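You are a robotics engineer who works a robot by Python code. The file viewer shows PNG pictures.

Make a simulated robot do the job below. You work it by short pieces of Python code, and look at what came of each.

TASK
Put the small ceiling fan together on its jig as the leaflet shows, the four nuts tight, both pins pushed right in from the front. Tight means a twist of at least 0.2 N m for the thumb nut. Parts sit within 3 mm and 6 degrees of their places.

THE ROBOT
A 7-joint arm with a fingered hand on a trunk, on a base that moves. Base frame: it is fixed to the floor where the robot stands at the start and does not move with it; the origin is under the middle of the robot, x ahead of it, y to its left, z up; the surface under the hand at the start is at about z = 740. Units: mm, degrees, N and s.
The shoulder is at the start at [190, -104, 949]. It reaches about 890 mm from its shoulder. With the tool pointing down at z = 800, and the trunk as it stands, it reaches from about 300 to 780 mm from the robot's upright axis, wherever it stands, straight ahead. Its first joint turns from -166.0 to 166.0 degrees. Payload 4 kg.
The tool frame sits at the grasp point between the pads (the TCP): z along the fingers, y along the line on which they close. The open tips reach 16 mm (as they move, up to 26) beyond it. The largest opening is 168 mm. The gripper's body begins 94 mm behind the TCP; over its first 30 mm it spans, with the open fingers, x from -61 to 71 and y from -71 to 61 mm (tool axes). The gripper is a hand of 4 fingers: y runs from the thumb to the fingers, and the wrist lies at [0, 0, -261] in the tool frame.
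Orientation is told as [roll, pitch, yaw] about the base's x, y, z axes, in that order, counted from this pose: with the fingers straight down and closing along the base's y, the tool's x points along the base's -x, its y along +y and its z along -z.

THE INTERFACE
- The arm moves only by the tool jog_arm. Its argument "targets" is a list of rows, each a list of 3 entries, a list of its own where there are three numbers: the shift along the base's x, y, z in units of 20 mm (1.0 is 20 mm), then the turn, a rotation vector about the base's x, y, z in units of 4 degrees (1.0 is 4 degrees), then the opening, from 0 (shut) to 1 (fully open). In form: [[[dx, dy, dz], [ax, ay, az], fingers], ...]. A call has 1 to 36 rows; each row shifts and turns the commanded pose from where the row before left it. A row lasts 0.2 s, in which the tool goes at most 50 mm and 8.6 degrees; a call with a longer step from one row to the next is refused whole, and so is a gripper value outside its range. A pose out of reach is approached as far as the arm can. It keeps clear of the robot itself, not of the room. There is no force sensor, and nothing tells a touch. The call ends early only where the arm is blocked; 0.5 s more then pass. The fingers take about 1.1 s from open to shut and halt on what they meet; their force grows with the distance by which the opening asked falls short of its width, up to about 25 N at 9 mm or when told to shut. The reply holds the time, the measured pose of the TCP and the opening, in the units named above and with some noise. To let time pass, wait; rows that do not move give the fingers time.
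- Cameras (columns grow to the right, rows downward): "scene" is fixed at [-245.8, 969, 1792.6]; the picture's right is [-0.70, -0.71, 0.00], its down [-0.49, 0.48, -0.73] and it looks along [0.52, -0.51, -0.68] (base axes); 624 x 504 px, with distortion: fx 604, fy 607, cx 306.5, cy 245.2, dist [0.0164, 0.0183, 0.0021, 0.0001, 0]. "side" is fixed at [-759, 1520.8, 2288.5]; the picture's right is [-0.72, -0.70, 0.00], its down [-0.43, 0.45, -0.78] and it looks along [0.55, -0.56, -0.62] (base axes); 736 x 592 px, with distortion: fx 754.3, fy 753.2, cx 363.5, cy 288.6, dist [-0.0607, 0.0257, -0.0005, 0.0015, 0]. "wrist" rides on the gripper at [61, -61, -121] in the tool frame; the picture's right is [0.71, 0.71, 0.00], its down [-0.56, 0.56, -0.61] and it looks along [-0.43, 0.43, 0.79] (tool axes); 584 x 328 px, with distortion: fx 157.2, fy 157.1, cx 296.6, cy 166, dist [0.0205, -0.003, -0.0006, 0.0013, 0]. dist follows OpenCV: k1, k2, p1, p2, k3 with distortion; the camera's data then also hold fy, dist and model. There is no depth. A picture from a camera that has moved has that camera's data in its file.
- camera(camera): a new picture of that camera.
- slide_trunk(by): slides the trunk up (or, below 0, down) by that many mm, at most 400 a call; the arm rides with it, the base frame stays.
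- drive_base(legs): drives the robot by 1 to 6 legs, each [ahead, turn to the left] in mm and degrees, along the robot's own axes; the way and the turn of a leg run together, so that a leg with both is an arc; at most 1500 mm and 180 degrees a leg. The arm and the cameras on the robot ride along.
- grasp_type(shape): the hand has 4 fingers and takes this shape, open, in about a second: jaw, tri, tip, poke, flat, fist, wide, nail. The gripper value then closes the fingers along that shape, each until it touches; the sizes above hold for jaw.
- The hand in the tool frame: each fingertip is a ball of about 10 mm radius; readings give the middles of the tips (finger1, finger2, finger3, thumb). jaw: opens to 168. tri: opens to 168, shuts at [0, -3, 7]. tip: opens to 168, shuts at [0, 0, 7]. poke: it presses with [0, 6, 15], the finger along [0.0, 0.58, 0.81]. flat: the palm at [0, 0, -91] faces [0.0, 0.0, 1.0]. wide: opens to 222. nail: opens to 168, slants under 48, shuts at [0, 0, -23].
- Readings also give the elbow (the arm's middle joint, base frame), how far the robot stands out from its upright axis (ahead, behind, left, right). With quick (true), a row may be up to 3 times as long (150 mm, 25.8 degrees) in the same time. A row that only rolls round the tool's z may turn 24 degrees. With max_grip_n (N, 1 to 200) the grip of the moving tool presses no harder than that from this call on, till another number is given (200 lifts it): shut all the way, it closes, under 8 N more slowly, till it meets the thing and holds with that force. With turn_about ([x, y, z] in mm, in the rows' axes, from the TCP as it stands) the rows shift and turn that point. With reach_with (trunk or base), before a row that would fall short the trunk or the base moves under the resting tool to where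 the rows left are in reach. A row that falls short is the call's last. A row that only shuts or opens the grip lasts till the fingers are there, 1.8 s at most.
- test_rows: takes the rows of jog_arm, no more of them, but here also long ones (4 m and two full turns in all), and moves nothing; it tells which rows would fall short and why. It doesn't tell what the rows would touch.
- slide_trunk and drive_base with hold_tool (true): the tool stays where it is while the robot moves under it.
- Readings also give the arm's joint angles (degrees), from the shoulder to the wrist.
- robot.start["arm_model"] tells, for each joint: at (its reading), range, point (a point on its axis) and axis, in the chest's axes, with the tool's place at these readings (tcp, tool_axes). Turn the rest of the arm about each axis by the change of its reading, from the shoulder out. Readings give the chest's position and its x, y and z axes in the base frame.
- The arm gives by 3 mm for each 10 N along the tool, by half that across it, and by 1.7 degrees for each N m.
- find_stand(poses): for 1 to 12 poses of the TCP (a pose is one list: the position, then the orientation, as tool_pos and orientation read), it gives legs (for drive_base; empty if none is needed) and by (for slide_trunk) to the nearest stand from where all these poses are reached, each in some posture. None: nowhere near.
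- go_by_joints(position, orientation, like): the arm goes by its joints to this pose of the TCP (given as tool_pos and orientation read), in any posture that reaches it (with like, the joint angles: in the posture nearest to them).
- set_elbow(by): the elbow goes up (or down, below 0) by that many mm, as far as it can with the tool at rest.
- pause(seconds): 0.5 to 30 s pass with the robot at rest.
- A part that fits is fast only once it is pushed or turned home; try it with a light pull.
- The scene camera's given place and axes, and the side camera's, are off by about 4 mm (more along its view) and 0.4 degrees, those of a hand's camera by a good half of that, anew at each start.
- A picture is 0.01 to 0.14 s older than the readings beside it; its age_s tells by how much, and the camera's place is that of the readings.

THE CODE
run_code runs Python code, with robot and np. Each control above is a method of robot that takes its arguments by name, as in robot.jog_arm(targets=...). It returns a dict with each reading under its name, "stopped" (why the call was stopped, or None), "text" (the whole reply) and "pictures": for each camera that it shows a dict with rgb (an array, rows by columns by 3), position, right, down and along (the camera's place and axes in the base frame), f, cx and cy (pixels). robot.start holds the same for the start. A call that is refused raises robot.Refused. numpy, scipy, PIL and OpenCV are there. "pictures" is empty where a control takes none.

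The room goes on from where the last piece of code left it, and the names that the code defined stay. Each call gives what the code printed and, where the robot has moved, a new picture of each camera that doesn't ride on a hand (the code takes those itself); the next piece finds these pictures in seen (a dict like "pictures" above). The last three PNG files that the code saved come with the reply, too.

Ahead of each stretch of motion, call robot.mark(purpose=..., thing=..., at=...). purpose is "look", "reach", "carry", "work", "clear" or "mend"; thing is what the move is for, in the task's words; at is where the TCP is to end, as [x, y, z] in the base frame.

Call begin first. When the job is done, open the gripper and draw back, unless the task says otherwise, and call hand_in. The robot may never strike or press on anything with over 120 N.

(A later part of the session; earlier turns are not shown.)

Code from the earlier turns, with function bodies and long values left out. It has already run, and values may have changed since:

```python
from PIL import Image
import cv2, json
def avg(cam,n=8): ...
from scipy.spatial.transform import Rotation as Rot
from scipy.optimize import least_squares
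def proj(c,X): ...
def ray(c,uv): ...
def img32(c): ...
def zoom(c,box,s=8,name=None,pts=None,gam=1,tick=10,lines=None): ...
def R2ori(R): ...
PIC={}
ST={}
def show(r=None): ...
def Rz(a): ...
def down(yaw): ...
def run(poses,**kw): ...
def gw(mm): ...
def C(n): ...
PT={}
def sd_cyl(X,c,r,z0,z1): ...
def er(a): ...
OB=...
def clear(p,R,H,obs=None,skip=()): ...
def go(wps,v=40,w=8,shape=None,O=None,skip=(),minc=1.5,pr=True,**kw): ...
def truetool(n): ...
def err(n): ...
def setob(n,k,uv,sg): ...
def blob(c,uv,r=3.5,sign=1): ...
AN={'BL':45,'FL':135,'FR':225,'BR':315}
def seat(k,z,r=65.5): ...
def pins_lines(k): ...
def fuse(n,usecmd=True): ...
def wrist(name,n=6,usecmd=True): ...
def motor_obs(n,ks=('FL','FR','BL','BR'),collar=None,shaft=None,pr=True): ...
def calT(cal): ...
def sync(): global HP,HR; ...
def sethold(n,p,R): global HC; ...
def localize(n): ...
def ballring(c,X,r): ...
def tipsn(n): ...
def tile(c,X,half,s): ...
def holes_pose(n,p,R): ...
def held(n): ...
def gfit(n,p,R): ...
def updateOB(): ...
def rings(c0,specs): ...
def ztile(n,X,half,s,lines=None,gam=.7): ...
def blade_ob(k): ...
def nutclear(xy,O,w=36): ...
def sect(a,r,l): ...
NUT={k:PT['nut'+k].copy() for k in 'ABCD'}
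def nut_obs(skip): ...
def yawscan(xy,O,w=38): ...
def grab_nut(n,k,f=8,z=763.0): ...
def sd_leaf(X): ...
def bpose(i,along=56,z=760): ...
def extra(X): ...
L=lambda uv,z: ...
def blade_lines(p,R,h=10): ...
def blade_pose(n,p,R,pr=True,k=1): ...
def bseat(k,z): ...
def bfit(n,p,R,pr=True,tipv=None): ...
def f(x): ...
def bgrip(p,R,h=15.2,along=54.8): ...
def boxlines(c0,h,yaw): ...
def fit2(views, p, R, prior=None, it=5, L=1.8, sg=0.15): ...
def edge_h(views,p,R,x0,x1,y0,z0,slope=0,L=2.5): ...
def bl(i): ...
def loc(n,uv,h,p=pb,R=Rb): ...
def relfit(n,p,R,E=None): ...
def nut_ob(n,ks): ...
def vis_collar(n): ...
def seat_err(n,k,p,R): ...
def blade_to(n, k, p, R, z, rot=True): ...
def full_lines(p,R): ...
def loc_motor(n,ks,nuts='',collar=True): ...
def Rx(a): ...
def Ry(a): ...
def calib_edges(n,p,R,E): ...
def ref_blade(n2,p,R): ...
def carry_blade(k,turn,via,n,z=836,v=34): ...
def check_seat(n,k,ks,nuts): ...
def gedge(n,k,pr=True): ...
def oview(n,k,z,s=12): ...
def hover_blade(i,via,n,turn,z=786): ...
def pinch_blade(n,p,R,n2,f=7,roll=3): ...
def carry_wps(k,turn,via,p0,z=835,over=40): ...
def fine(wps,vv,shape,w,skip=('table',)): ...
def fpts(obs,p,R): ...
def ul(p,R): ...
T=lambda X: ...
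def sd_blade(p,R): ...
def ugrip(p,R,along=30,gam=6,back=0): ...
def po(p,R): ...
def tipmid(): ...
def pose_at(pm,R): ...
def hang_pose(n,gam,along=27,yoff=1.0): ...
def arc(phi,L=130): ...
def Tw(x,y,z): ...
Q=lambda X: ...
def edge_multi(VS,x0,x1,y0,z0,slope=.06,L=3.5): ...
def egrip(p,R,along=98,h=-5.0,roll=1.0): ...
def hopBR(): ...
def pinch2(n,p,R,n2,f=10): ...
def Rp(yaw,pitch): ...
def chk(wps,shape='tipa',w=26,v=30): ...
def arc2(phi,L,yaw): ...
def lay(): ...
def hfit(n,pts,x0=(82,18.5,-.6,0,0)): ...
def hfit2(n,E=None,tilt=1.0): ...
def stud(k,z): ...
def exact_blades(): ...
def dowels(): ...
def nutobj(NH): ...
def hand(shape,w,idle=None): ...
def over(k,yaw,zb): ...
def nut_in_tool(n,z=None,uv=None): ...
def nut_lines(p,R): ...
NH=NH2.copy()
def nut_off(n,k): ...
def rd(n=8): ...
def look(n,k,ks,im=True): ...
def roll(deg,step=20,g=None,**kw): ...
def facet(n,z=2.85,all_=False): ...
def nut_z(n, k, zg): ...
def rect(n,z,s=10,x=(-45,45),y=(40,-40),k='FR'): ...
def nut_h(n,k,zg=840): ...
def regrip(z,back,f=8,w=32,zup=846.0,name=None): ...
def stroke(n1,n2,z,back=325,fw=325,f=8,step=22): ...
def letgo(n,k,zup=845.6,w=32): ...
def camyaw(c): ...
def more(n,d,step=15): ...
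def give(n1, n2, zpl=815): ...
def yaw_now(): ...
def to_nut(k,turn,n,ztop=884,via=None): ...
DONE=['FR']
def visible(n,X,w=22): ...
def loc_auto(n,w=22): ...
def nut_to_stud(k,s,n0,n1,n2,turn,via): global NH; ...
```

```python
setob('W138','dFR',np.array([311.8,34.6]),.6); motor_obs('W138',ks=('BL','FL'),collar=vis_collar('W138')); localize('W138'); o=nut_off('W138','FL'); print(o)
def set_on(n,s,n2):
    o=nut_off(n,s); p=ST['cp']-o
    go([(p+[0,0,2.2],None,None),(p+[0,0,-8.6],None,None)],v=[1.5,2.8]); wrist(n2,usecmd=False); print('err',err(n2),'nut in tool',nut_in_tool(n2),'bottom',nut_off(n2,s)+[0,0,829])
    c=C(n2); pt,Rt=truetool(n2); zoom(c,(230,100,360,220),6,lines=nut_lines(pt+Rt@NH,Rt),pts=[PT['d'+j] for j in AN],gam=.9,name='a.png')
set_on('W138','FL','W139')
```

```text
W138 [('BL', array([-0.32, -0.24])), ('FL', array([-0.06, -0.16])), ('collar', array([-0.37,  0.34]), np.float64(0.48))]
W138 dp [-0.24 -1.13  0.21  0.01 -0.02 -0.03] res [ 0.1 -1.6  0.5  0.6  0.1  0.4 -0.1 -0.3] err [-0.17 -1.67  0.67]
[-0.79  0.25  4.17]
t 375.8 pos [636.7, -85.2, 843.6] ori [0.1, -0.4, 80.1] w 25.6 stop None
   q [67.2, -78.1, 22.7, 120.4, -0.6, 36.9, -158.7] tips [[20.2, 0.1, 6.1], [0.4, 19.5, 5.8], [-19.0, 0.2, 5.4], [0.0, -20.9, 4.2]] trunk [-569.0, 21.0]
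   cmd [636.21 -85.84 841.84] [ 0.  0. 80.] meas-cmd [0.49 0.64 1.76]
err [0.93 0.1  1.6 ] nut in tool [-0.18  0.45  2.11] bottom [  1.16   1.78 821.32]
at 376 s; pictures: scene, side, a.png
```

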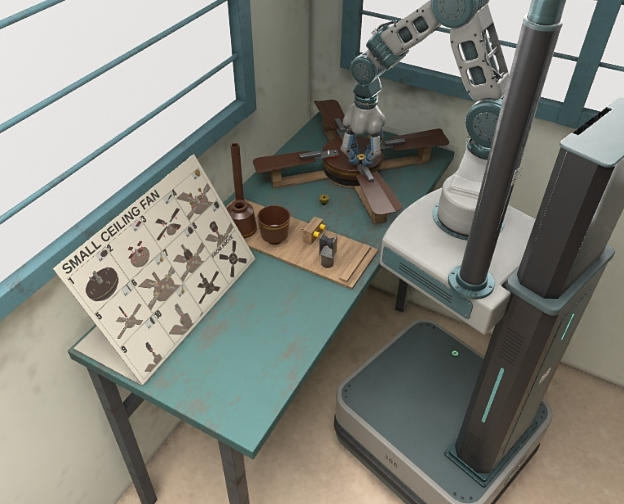

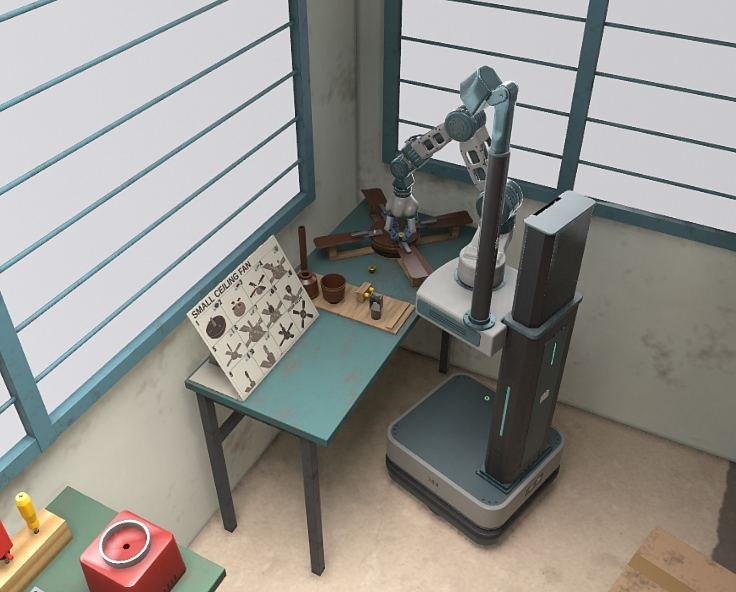

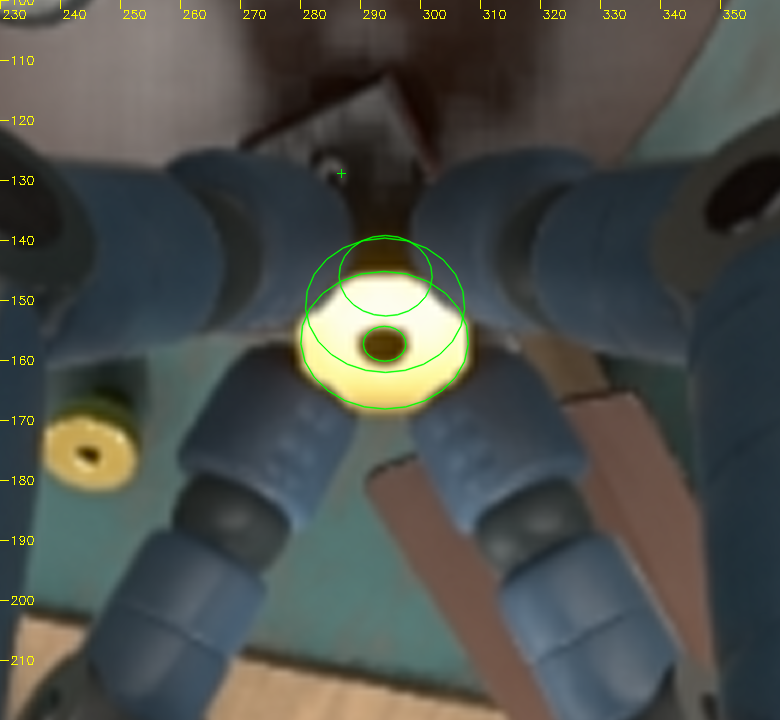

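```python
robot.mark(purpose='work',thing='thumb nut',at=[float(x) for x in stud('FL',842)])
def rollposes(p,R,deg,step,g):
    n=int(np.ceil(abs(deg)/step)); st=np.ones(n+1); st[0]=st[-1]=.5; return [(p,Rz(x)@R,g) for x in np.cumsum(st)/st.sum()*deg]
def openposes(p,R,zup=845.6,w=32): return [(p,R,gw(w)),(np.r_[p[:2],zup],R,gw(w))]
def height(n,k):
    wrist(n,n=8,usecmd=False); ks=[j for j in AN if visible(n,PT['d'+j],32)]
    col=vis_collar(n) if visible(n,PT['collar']+np.r_[(C(n)['position']-PT['collar'])[:2]/np.linalg.norm((C(n)['position']-PT['collar'])[:2])*16,6],32) else None
    motor_obs(n,ks=ks,collar=col); localize(n); r=ST['r']; print(n,'t',r['time_s'],'top',nut_z(n,k,840),'in tool',nut_in_tool(n,z=truetool(n)[0][2]-nut_z(n,k,840)[0]),facet(n,6,True),'j7',r['joint angles'][6],r["joints allow a turn about the tool's z of"])
    c=C(n); zoom(c,(140,10,450,230),4,pts=[PT['d'+j] for j in AN],lines=[np.array([PT['collar']+13.05*er(a) for a in range(0,361,15)])],gam=.8,name='a.png')
p=ST['cp'].copy(); R=ST['cR'].copy(); ST['tobj']=None
run(rollposes(p,R,-328,18,0.0)+openposes(p,Rz(-328)@R)); show(); height('W140','FL')
```

```text
t 381.1 pos [636.1, -86.6, 846.1] ori [0.1, -0.5, 111.7] w 30.6 stop None
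   q [55.8, -64.7, 17.5, 128.3, -0.6, 34.2, 167.6] tips [[24.5, 0.7, 6.5], [-0.1, 24.8, 6.8], [-24.9, 0.6, 6.4], [0.2, -25.0, 6.9]] trunk [-569.0, 21.0]
   cmd [636.21 -85.84 845.6 ] [  0.   0. 112.] meas-cmd [-0.11 -0.76  0.5 ]
W140 [('BL', array([-1.87, -0.45])), ('FL', array([-4.15,  1.27])), ('FR', array([-0.94,  0.89])), ('collar', array([ 0.01, -0.06]), np.float64(0.22))]
W140 dp [-0.4  -0.73 -0.98  0.03 -0.   -0.11] res [ 0.1  0.3  3.1 -0.9  0.1 -0.6 -1.4  0.1] err [-0.34 -1.53 -0.28]
W140 t 381.1 top (np.float64(840.25), -0.24) in tool [-0.07  0.04  5.07] (np.float64(27.4), np.float64(0.148)) j7 167.6 [0.0, -340.0]
at 381 s; pictures: scene, side, a.png
```

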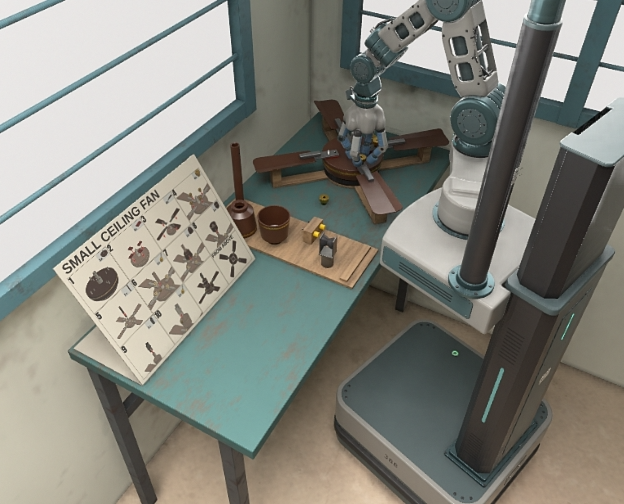

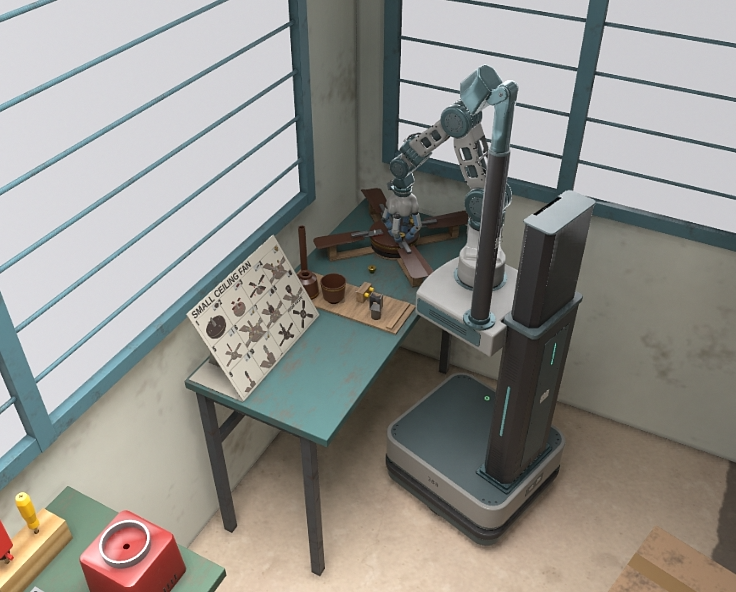

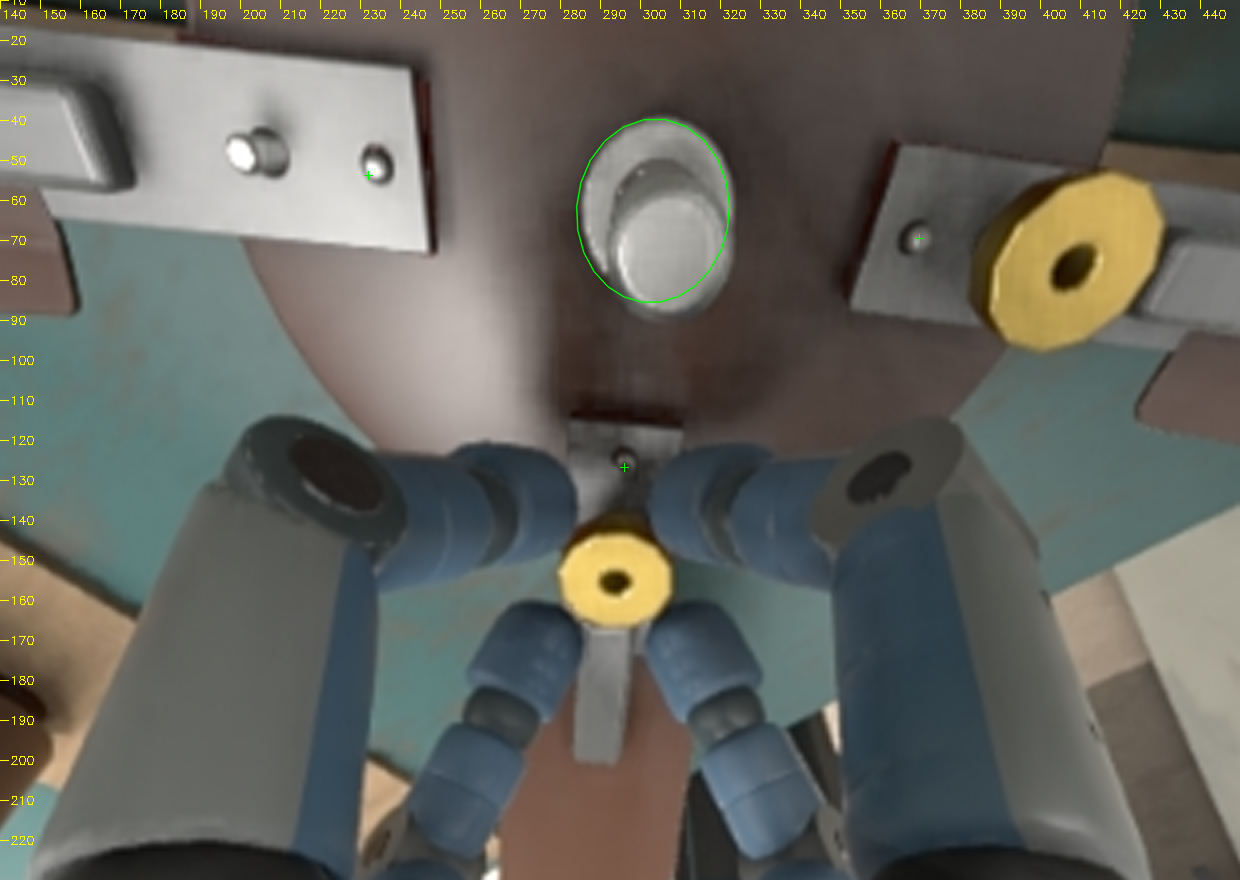

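```python
def cycle(z,deg=330,f=8,op=True):
    p=ST['cp'].copy(); R=ST['cR'].copy(); Rb_=Rz(deg)@R; q=np.r_[p[:2],z]
    run(rollposes(p,R,deg,23.6,ST['g'])+[(q,Rb_,ST['g']),(q,Rb_,0.0)]+rollposes(q,Rb_,-deg,22,0.0)+(openposes(q,R) if op else []),max_grip_n=f)
def flow(n1,n2,zpl=815):
    # camera motion between two pictures from the still scene near the motor; gives camera 2 in the frame of picture 1
    c1,c2=C(n1),C(n2); g1=img32(c1).mean(2); g2=img32(c2).mean(2)
    nm=lambda g:np.clip((g-cv2.GaussianBlur(g,(0,0),12))*2+128,0,255).astype(np.uint8)
    X=[]
    for k in AN:
        ps,Rs=bseat(k,817.6); X+=[ps+Rs@x for x in ([-27.6,13.75,0],[-27.6,-13.75,0],[-20,0,2],[84,7,10],[84,-7,10],[44,-29,0],[44,30,3],[44,-13.75,0],[44,13.75,0])]
    X=np.array([x for x in X if visible(n1,x,44)]); P=proj(c1,X).astype(np.float32)
    Qq,st,er_=cv2.calcOpticalFlowPyrLK(nm(g1),nm(g2),P[:,None],None,winSize=(11,11),maxLevel=1); ok=st[:,0]==1; X=X[ok]; Qq=Qq[ok,0]
    def cam(x):
        o=dict(c1); Rr=Rot.from_rotvec(np.radians(x[3:])).as_matrix(); o['position']=c1['position']+x[:3]
        for a in('right','down','along'): o[a]=Rr@c1[a]
        return o
    s=least_squares(lambda x:np.r_[((proj(cam(x),X)-Qq)/.15).ravel(),x[:3]/3,x[3:]/1.],np.zeros(6),loss='soft_l1')
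    o=cam(s.x); o['f32']=c2['f32']; o['rgb']=c2['rgb']; return o,s.x,len(X)
def sunk(n1,n2,k):
    def zz_(c):
        h=blob(c,proj(c,stud(k,839.5)),5.5,-1); o=c['position']; d=ray(c,h); a=stud(k,0)[:2]-o[:2]; return (o+(a@d[:2])/(d[:2]@d[:2])*d)[2]
    o,x,m=flow(n1,n2); print(n1,n2,'sunk %.2f'%(zz_(C(n1))-zz_(o)),x,m)
sunk('W119','W124','FR'); sunk('W124','W127','FR'); sunk('W127','W130','FR')
cycle(843.3); show(); wrist('W141',n=8,usecmd=False); sunk('W140','W141','FL'); print(facet('W141',6,True))
```

```text
W119 W124 sunk 0.66 [-0.76 -2.51  0.16 -0.19  0.3  -2.89] 14
W124 W127 sunk 0.91 [-0.5  -1.17  0.57  0.13 -0.16 -0.04] 14
W127 W130 sunk 0.73 [-1.09  1.25  0.56 -0.17 -0.02 -0.22] 14
t 389.6 pos [636.2, -86.5, 845.6] ori [0.2, -0.5, 112.0] w 31.1 stop None
   q [54.5, -63.4, 17.5, 128.8, -0.5, 34.0, 167.2] tips [[25.7, 0.0, 5.8], [-0.2, 25.0, 7.3], [-25.9, 0.3, 7.0], [-0.4, -26.0, 7.1]] trunk [-569.0, 21.0]
   cmd [636.21 -85.84 845.6 ] [  0.   0. 112.] meas-cmd [-0.01 -0.66  0.  ]
W140 W141 sunk 1.05 [ 0.66  0.78 -0.94 -0.1   0.19  0.21] 23
(np.float64(20.6), np.float64(0.155))
at 390 s; pictures: scene, side
```

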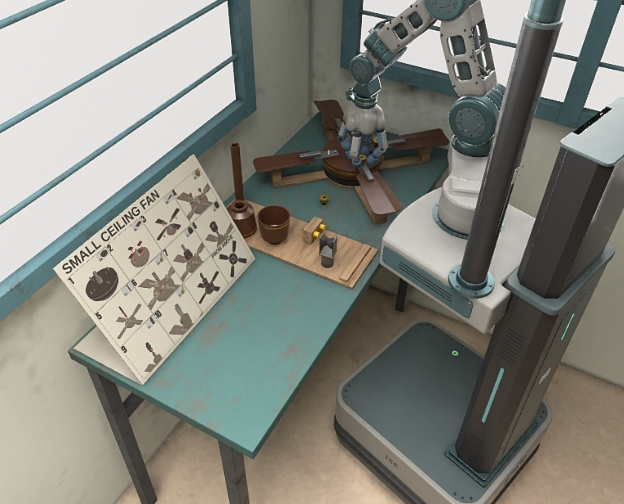

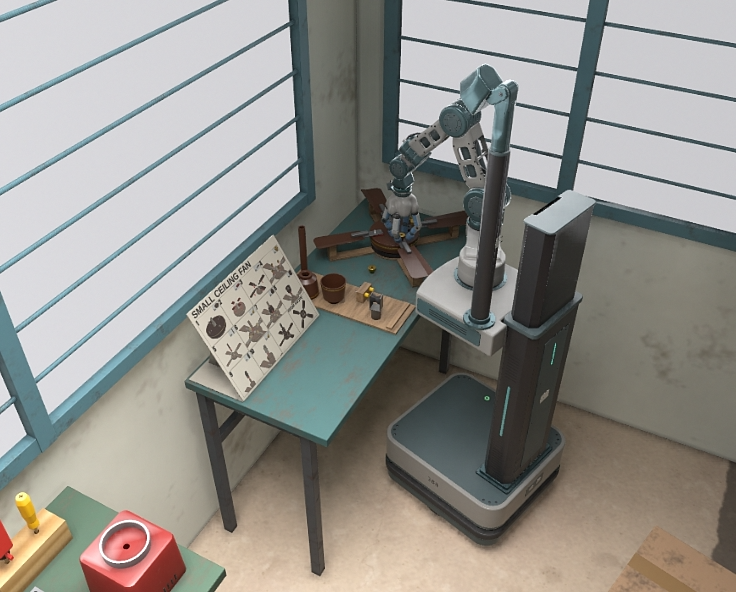

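```python
cycle(843.0); wrist('W142',n=8,usecmd=False); sunk('W141','W142','FL'); print(facet('W142',6,True))
cycle(842.6); wrist('W143',n=8,usecmd=False); sunk('W142','W143','FL'); print(facet('W143',6,True)); show()
def final(n1,n2,z=842.2,back=330,fw=300):
    p=ST['cp'].copy(); R=ST['cR'].copy(); Rb_=Rz(back)@R; q=np.r_[p[:2],z]
    run(rollposes(p,R,back,23.6,ST['g'])+[(q,Rb_,ST['g']),(q,Rb_,0.0)]+rollposes(q,Rb_,-fw,18,0.0),max_grip_n=200)
    wrist(n1,usecmd=False); r=ST['r']; print(n1,'t',r['time_s'],'yaw lag',round((r['orientation'][2]-R2ori(ST['cR'])[2]+180)%360-180,2),'pos-cmd',ST['p']-ST['cp'],'w',r['grip_width'],'j7',r['joint angles'][6],r['fingertips'])
final('W144',None,fw=300)
zoom(C('W144'),(258,120,331,185),8,gam=.9,name='a.png');
```

```text
W141 W142 sunk 1.04 [-1.21 -0.05  0.82  0.02 -0.19 -0.02] 23
(np.float64(10.3), np.float64(0.16))
W142 W143 sunk 0.97 [ 1.58  0.72 -0.12  0.2   0.03  0.  ] 23
(np.float64(29.0), np.float64(0.118))
t 406.5 pos [637.1, -85.6, 845.9] ori [-0.1, -0.5, 111.8] w 32.3 stop None
   q [55.4, -64.4, 17.8, 128.4, -0.6, 33.9, 167.5] tips [[24.9, 0.1, 7.8], [0.0, 25.0, 5.9], [-24.9, -0.1, 7.7], [0.0, -24.6, 6.5]] trunk [-569.0, 21.0]
   cmd [636.21 -85.84 845.6 ] [  0.   0. 112.] meas-cmd [0.89 0.24 0.3 ]
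W144 t 414.6 yaw lag 0.7 pos-cmd [-1.21 -0.36 -0.3 ] w 22.8 j7 137.5 [[20.4, -0.3, 5.4], [0.3, 18.8, 5.8], [-17.9, 1.0, 6.1], [0.3, -17.5, 5.3]]
at 415 s; pictures: scene, side, a.png
```

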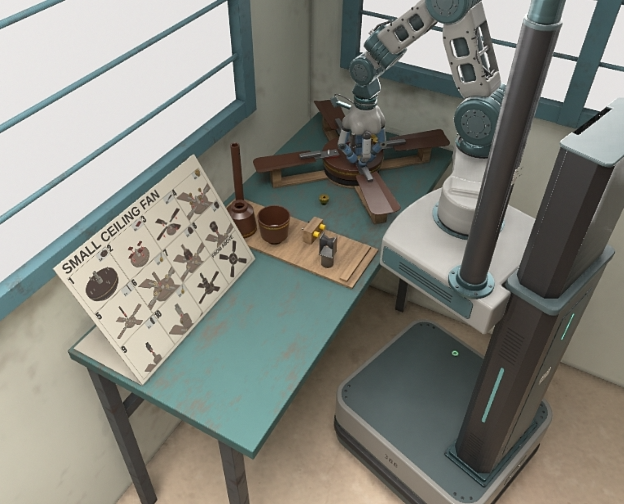

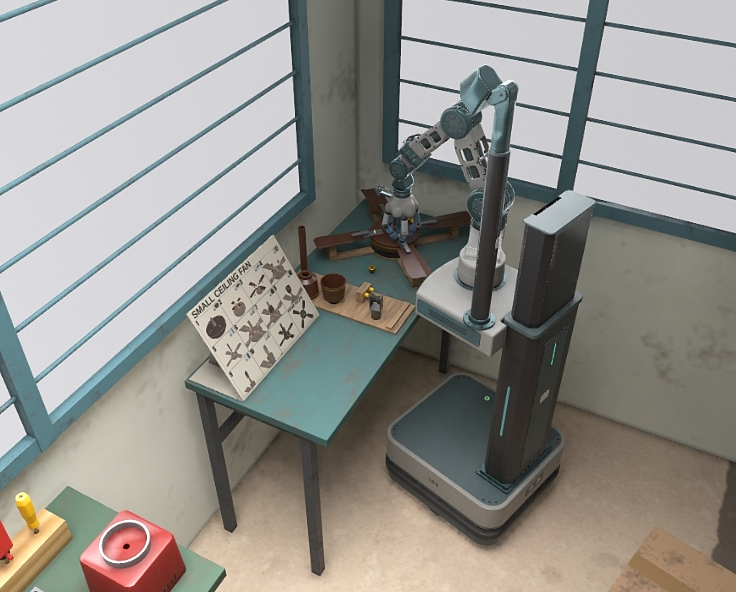

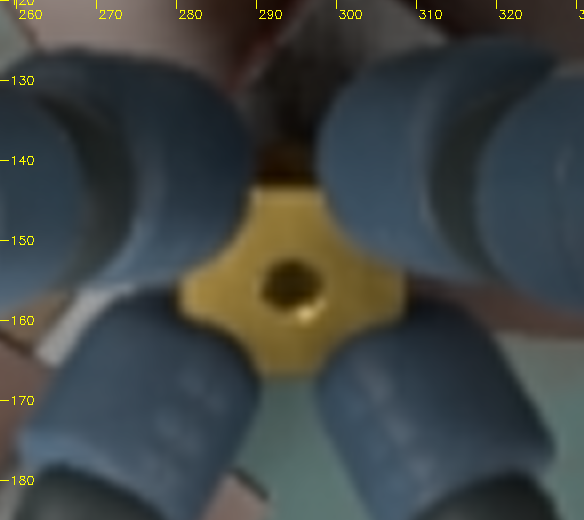

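```python
def finish(n1,n2,d):
    if d: more(n1,d,step=12)
    p=ST['cp'].copy(); R=ST['cR'].copy(); run([(p,R,gw(33))]); wrist(n2,n=8,usecmd=False); g=give(n1,n2); print('give',g,'torque %.2f N m'%(-g[0][2]/1.7),facet(n2,4,True))
finish('W145','W146',29); sunk('W143','W146','FL')
```

```text
W145 t 416.0 yaw lag 1.4 pos-cmd [-0.01  1.84  1.2 ] w 22.3 j7 165.4 [[20.4, -0.3, 5.4], [0.3, 18.8, 5.8], [-17.9, 1.0, 6.1], [-0.1, -19.2, 5.6]] (np.float64(21.0), np.float64(0.117)) None
give (array([-0.35,  0.14, -1.6 , -1.52, -3.57,  0.49]), 109) torque 0.94 N m (np.float64(20.6), np.float64(0.119))
W143 W146 sunk 0.55 [-0.11 -0.78 -2.43 -0.03 -0.02  2.28] 22
at 417 s; pictures: scene, side
```

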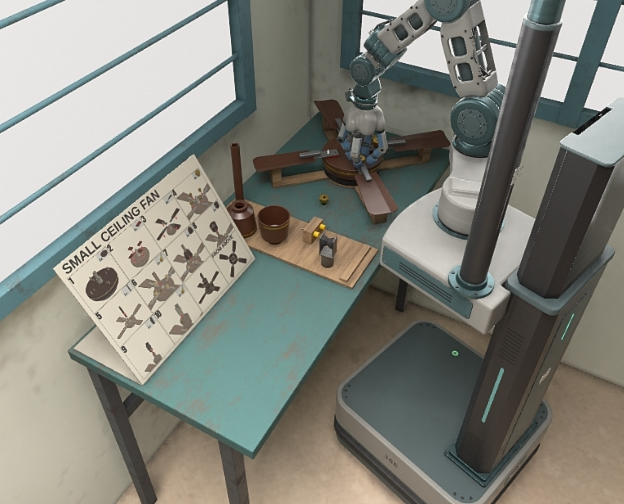

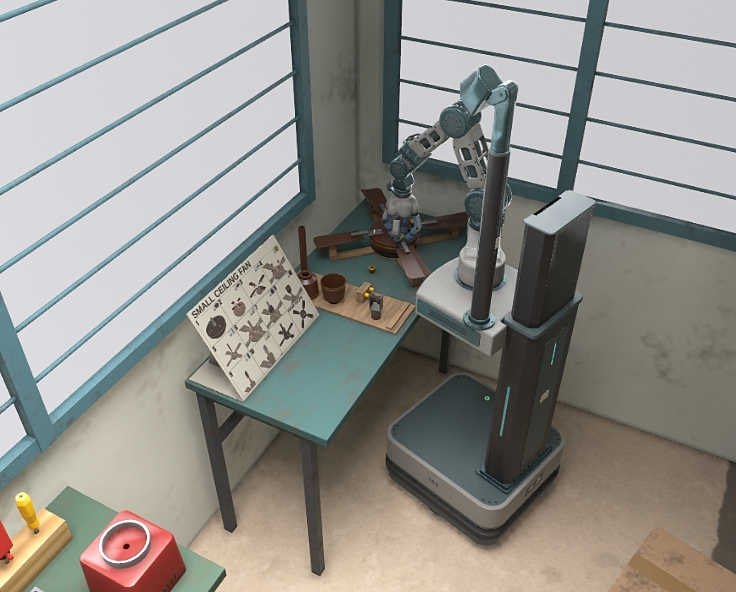

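```python
Image.fromarray(np.vstack([np.hstack([zoom(C(n),(0,0,584,240),2,gam=.7,tick=50,lines=sum([full_lines(*bseat(k,817.6)) for k in ks],[]))]) for n,ks in (('W140',('FL','FR','BL')),('W146',('FL','FR','BL')))])).save('a.png')
Image.fromarray(np.hstack([zoom(C(n),(255,100,335,230),8,gam=.7,lines=full_lines(*bseat('FL',817.6))) for n in ('W140','W146')])).save('b.png')
```

```text
at 417 s; pictures: a.png, b.png
```

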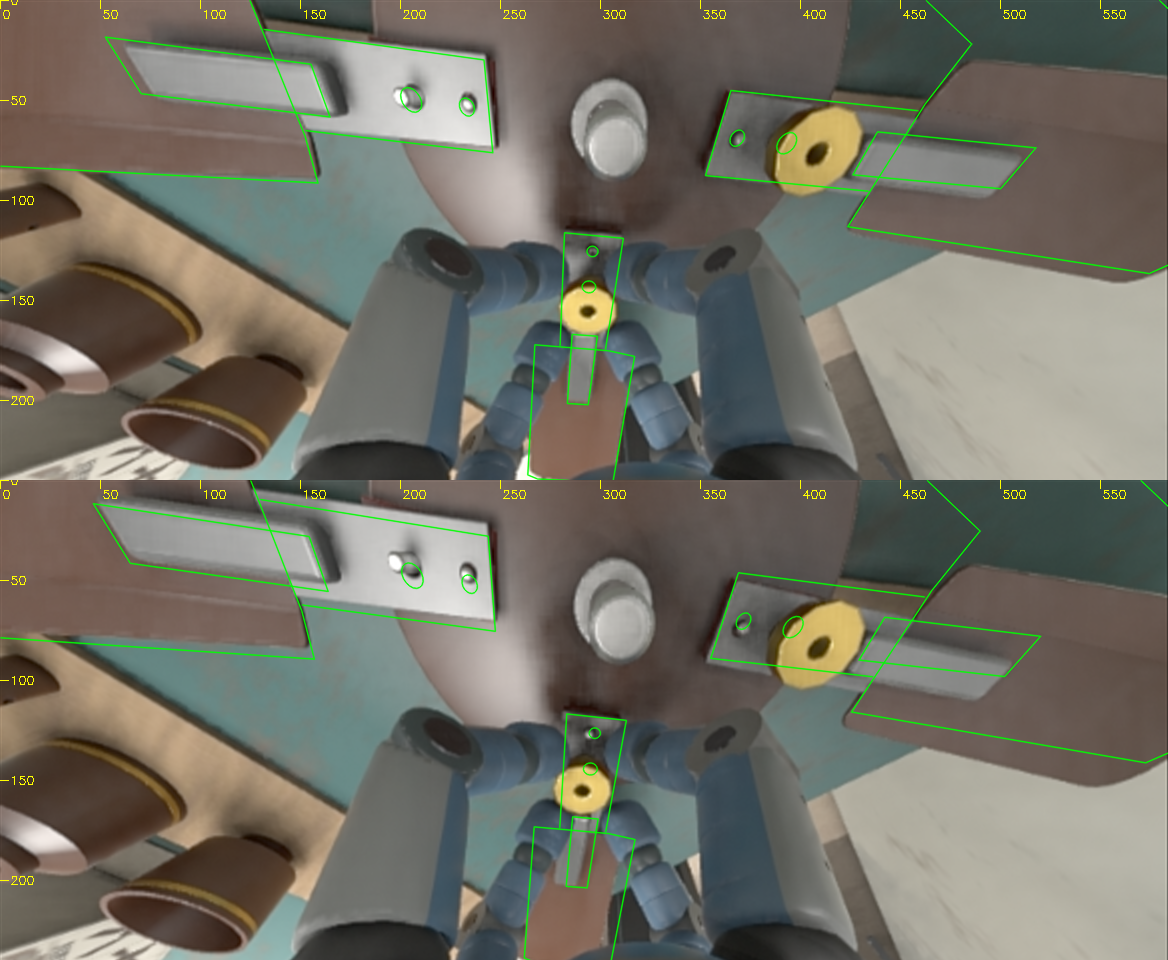

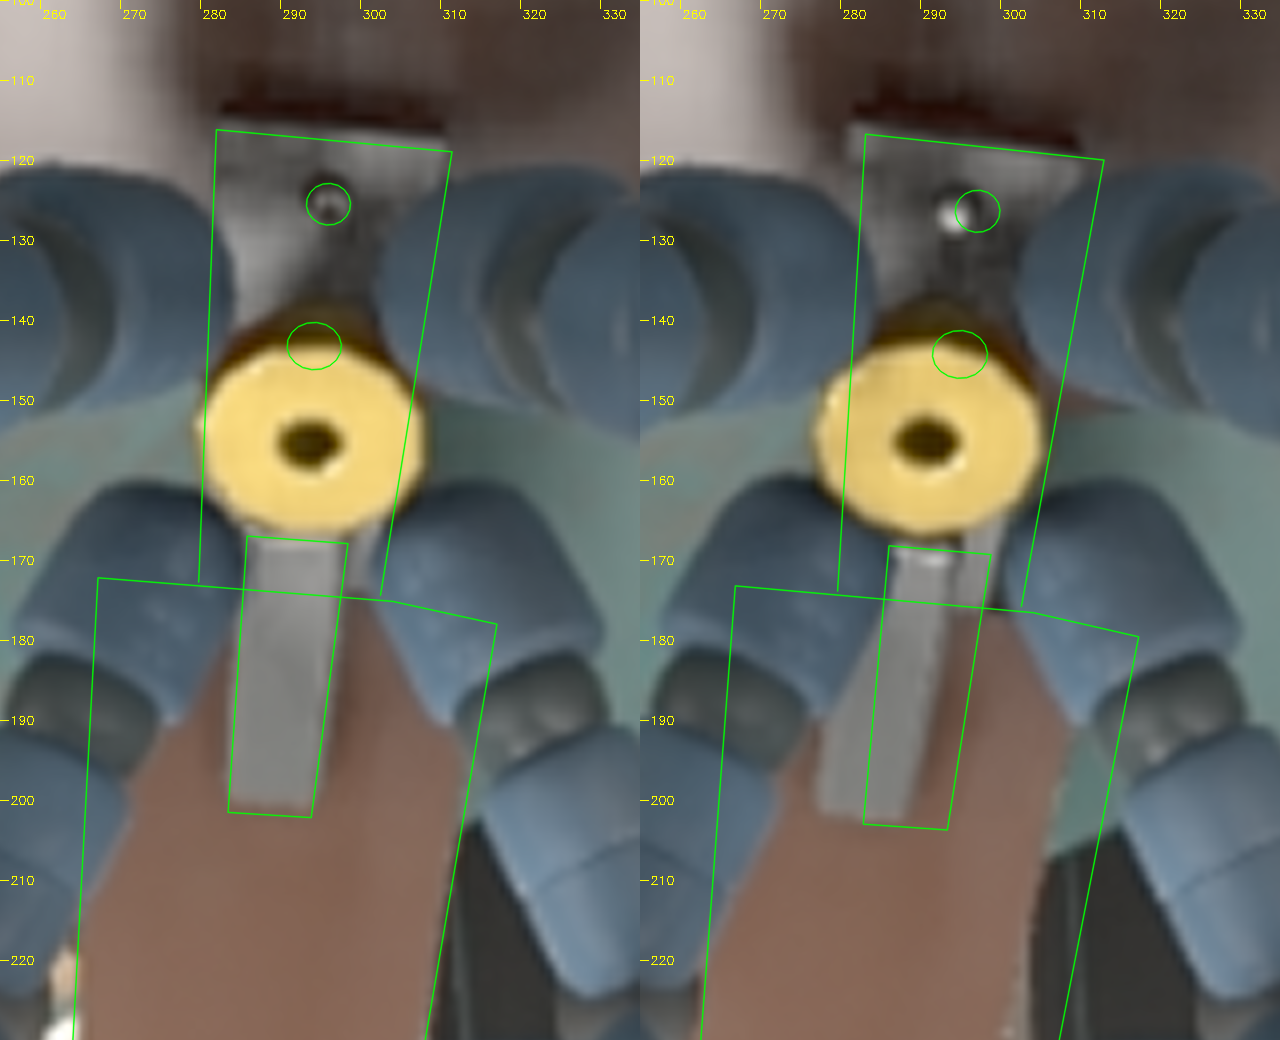

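```python
PIC['S29']=avg('scene',12); PIC['D29']=avg('side',12)
print([k for k in PIC if k[0]!='W'])
a=zoom(PIC['S28'],(240,90,470,240),4,gam=.8); b=zoom(PIC['S29'],(240,90,470,240),4,gam=.8)
Image.fromarray(np.hstack([a,b])).save('a.png')
Image.fromarray(np.vstack([zoom(C(n),(0,0,584,200),3,gam=.6,tick=50) for n in ('W143','W146')])).save('b.png')
```

```text
['S0', 'D0', '_', 'S2', 'S7', 'S9', 'S10', 'D10', 'S11', 'S12', 'S13', 'S14', 'S15', 'S16', 'S17', 'S18', 'S19', 'S20', 'D20', 'S21', 'S22', 'S23', 'S24', 'S25', 'S26', 'S27', 'S28', 'S29', 'D29']
at 417 s; pictures: a.png, b.png
```

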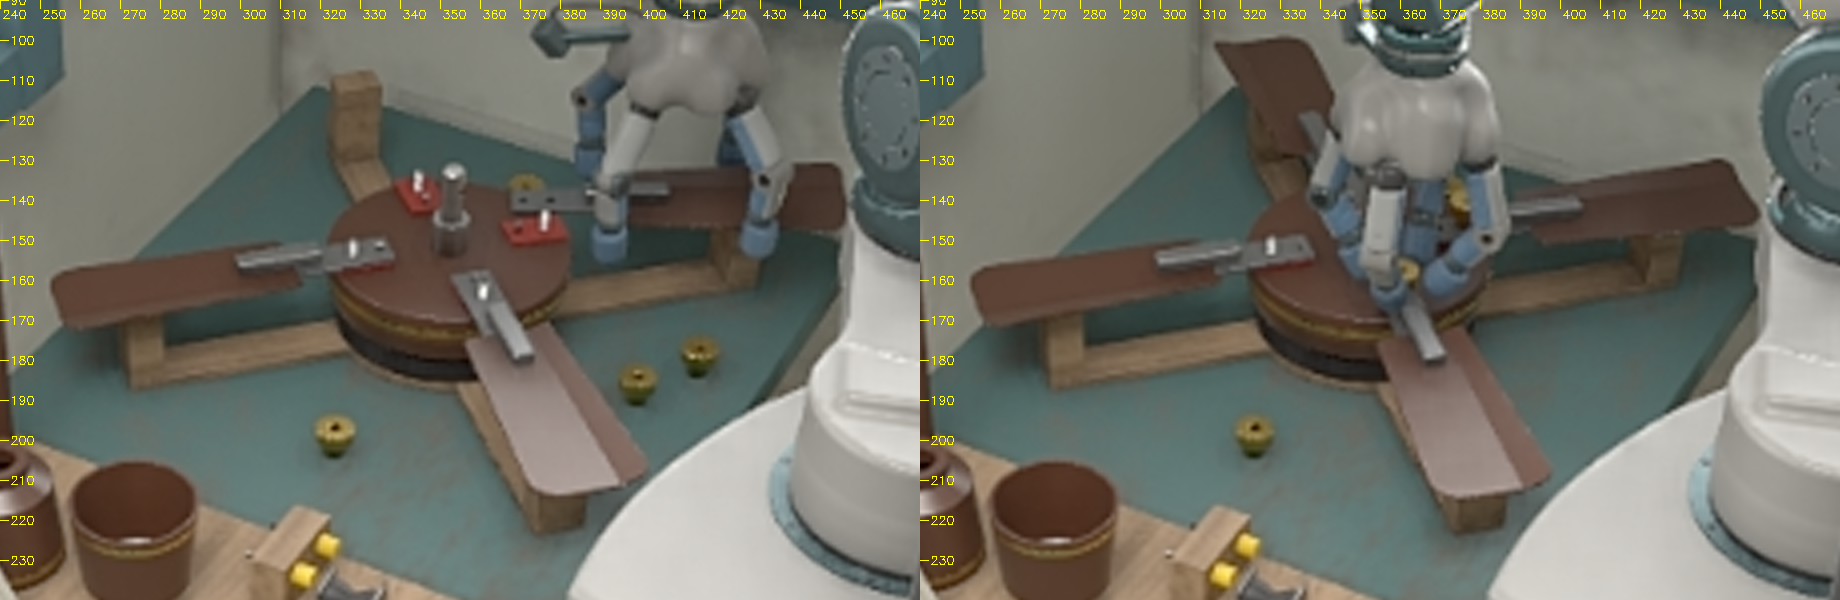

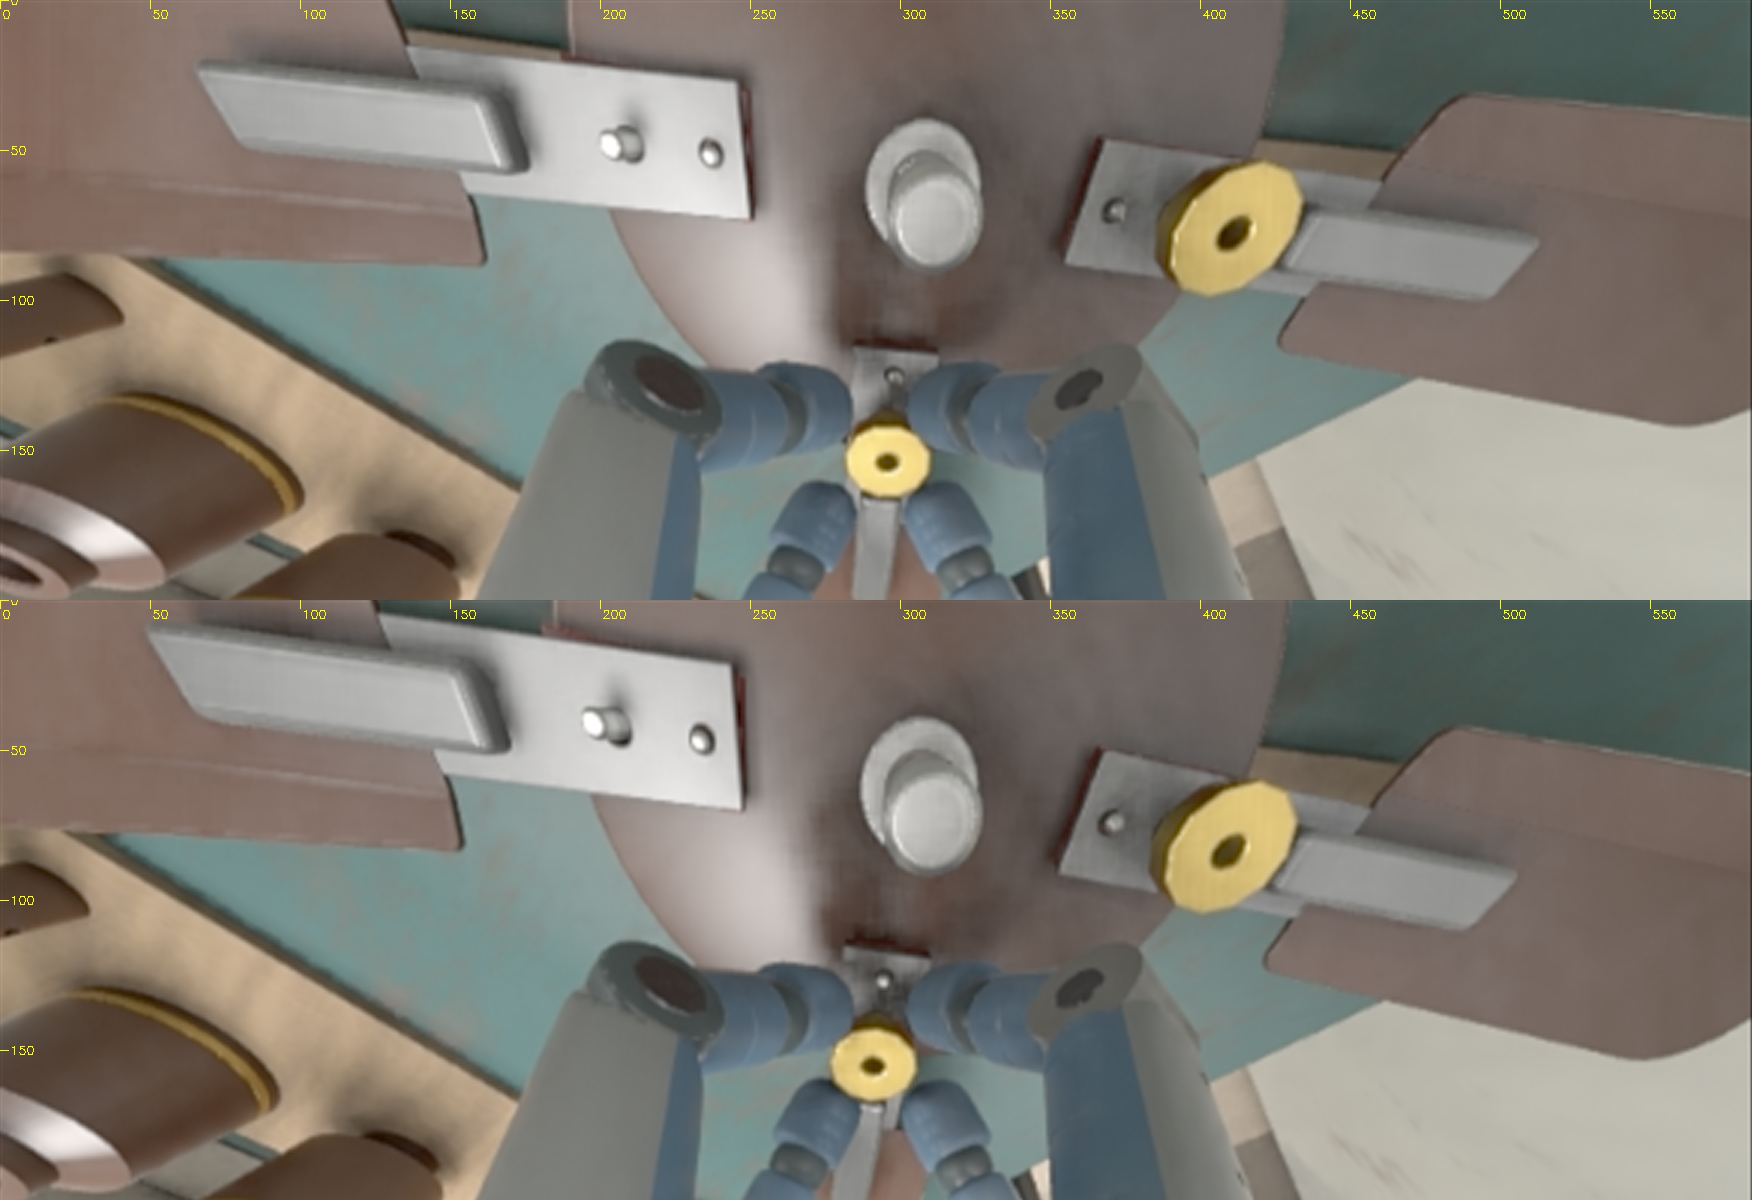

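```python
def lk(n1,n2,P,P2=None,win=15,lv=2):
    g1=img32(C(n1)).mean(2); g2=img32(C(n2)).mean(2); nm=lambda g:np.clip((g-cv2.GaussianBlur(g,(0,0),12))*2+128,0,255).astype(np.uint8)
    P=np.array(P,np.float32); kw={} if P2 is None else dict(flags=cv2.OPTFLOW_USE_INITIAL_FLOW)
    Qq,st,_=cv2.calcOpticalFlowPyrLK(nm(g1),nm(g2),P[:,None],None if P2 is None else np.array(P2,np.float32)[:,None].copy(),winSize=(win,win),maxLevel=lv,**kw); return Qq[:,0],st[:,0]==1
def camx(c1,x):
    o=dict(c1); Rr=Rot.from_rotvec(np.radians(x[3:])).as_matrix(); o['position']=c1['position']+x[:3]
    for a in('right','down','along'): o[a]=Rr@c1[a]
    return o
c1=C('W143')
# motor-fixed points
Xm=np.array([PT['dBL'],PT['dFR'],PT['dFL'],stud('BL',828.7),stud('FR',838),PT['shaftTop']]); Pm=proj(c1,Xm); Qm,ok=lk('W143','W146',Pm,proj(C('W146'),Xm),win=11,lv=1); print(np.c_[Pm,Qm-Pm,ok])
x=least_squares(lambda x:np.r_[((proj(camx(c1,x),Xm)-Qm)/.2).ravel(),x[3:5]/.3],np.zeros(6),loss='soft_l1'); print(x.x,x.fun.round(1))
print('readings: camera 2 - camera 1',C('W146')['position']-c1['position'],camyaw(C('W146'))-camyaw(c1))
# far, still things
g=img32(c1).mean(2); m=np.zeros(g.shape,np.uint8); m[130:240,5:150]=255; m[175:300,450:575]=255; m[240:320,5:110]=255
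P=cv2.goodFeaturesToTrack(np.clip((g-cv2.GaussianBlur(g,(0,0),12))*2+128,0,255).astype(np.uint8),80,.02,6,mask=m)[:,0]; Qs,ok=lk('W143','W146',P); P=P[ok]; Qs=Qs[ok]
r1=np.array([ray(c1,u) for u in P]); r1/=np.linalg.norm(r1,axis=1)[:,None]; D=np.where(P[:,0]<290,np.clip((790-c1['position'][2])/np.minimum(r1[:,2],-.2),120,600),1000); Xs=c1['position']+r1*D[:,None]
dpos=x.x[:3]
s=least_squares(lambda y:np.r_[((proj(camx(c1,y),Xs)-Qs)/.2).ravel(),(y[:3]-dpos)/.4],np.r_[dpos,0,0,1],loss='soft_l1'); print(s.x,len(P),np.median(np.abs(s.fun)))
```

```text
[[235.17  53.24  -3.45  -4.72   1.  ]
 [372.77  68.92  -1.39   4.03   1.  ]
 [298.36 126.38 -63.4   -4.7    1.  ]
 [201.66  50.28  -5.7   -7.3    1.  ]
 [410.55  75.51  -1.84   6.16   1.  ]
 [310.08  73.96  -0.32  -0.03   1.  ]]
[-0.55  1.32 -3.11 -0.55  0.06  2.89] [  0.   -0.6   0.5   0.1 298.5  27.8   0.1  -0.2  -0.7  -0.4  -0.5   0.2  -1.8   0.2]
readings: camera 2 - camera 1 [ 0.07  0.89 -2.78] 0.9853126252016295
[ 1.91 -0.18 -2.48 -0.53  0.6   0.95] 74 1.4569892849561938
at 417 s; pictures: none, as the robot has not moved
```

```python
def motor_turn(n,ref='W143'):
    c1=C(ref); Xm=np.array([PT['dBL'],PT['dFR'],stud('BL',828.7),stud('FR',838),PT['shaftTop']]); Pm=proj(c1,Xm); Qm,ok=lk(ref,n,Pm,proj(C(n),Xm),win=11,lv=1)
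    x=least_squares(lambda x:np.r_[((proj(camx(c1,x),Xm)-Qm)/.2).ravel(),x[3:5]/.3],np.zeros(6),loss='soft_l1').x
    Qs,ok=lk(ref,n,P); s=least_squares(lambda y:np.r_[((proj(camx(c1,y),Xs)-Qs)/.2).ravel(),(y[:3]-x[:3])/.4],np.r_[x[:3],0,0,1],loss='soft_l1').x
    print(n,'motor turn %.2f'%(s[5]-x[5]),'by readings %.2f'%(camyaw(C(n))-camyaw(c1)-x[5]),x,s)
motor_turn('W146'); motor_turn('W140')
robot.mark(purpose='mend',thing='motor',at=[float(x) for x in ST['cp']])
p0=ST['cp'].copy(); R=ST['cR'].copy(); tg=er(241.66)
run([(p0,R,0.0),(p0+1.0*tg,R,0.0),(p0+2.0*tg,R,0.0)],max_grip_n=12); show(); wrist('W147',usecmd=False); motor_turn('W147')
```

```text
W146 motor turn -1.92 by readings -1.89 [-0.64  1.37 -3.17 -0.57  0.01  2.88] [ 1.92 -0.17 -2.5  -0.53  0.6   0.95]
W140 motor turn 0.08 by readings 0.20 [ 0.38 -0.14  0.04 -0.62  0.5  -0.17] [-0.28  0.72 -1.09  0.    0.12 -0.09]
t 418.1 pos [636.5, -87.3, 842.3] ori [0.0, -0.1, 112.9] w 23.4 stop None
   q [55.8, -64.9, 18.2, 128.3, -0.3, 33.7, 166.4] tips [[18.8, -0.3, 6.8], [0.3, 18.1, 6.0], [-21.4, -0.2, 7.9], [-0.2, -23.5, 7.1]] trunk [-569.0, 21.0]
   cmd [635.26 -87.6  842.2 ] [  0.   0. 113.] meas-cmd [1.24 0.3  0.1 ]
W147 motor turn -1.90 by readings -1.93 [-0.44  1.54 -3.32 -0.75 -0.01  2.98] [ 2.15 -0.53 -2.82 -0.45  0.63  1.08]
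at 418 s; pictures: scene, side
```

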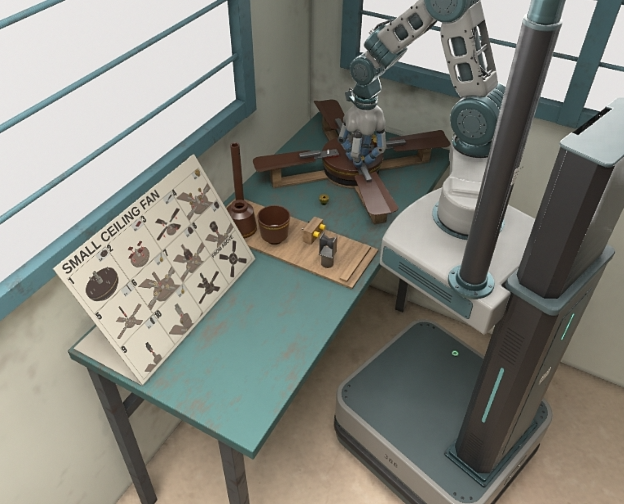

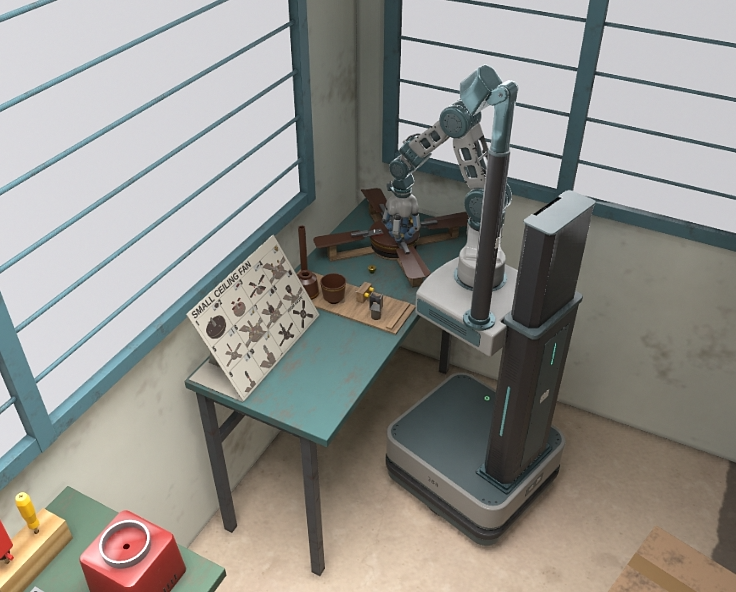

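```python
run([(p0+3.5*tg,R,0.0),(p0+5.0*tg,R,0.0)]); show(); wrist('W148',usecmd=False); motor_turn('W148')
```

```text
t 419.0 pos [636.0, -87.8, 841.9] ori [0.0, -0.3, 113.0] w 24.8 stop None
   q [56.0, -64.9, 18.1, 128.6, -0.4, 33.3, 166.2] tips [[17.9, -0.3, 6.1], [0.2, 16.2, 6.1], [-21.4, -0.2, 7.9], [0.2, -23.0, 5.2]] trunk [-569.0, 21.0]
   cmd [633.83 -90.24 842.2 ] [  0.   0. 113.] meas-cmd [ 2.17  2.44 -0.3 ]
W148 motor turn -1.86 by readings -1.89 [-0.91  1.25 -3.53 -0.75 -0.1   3.05] [ 2.01 -0.09 -3.11 -0.4   0.68  1.19]
at 419 s; pictures: scene, side
```

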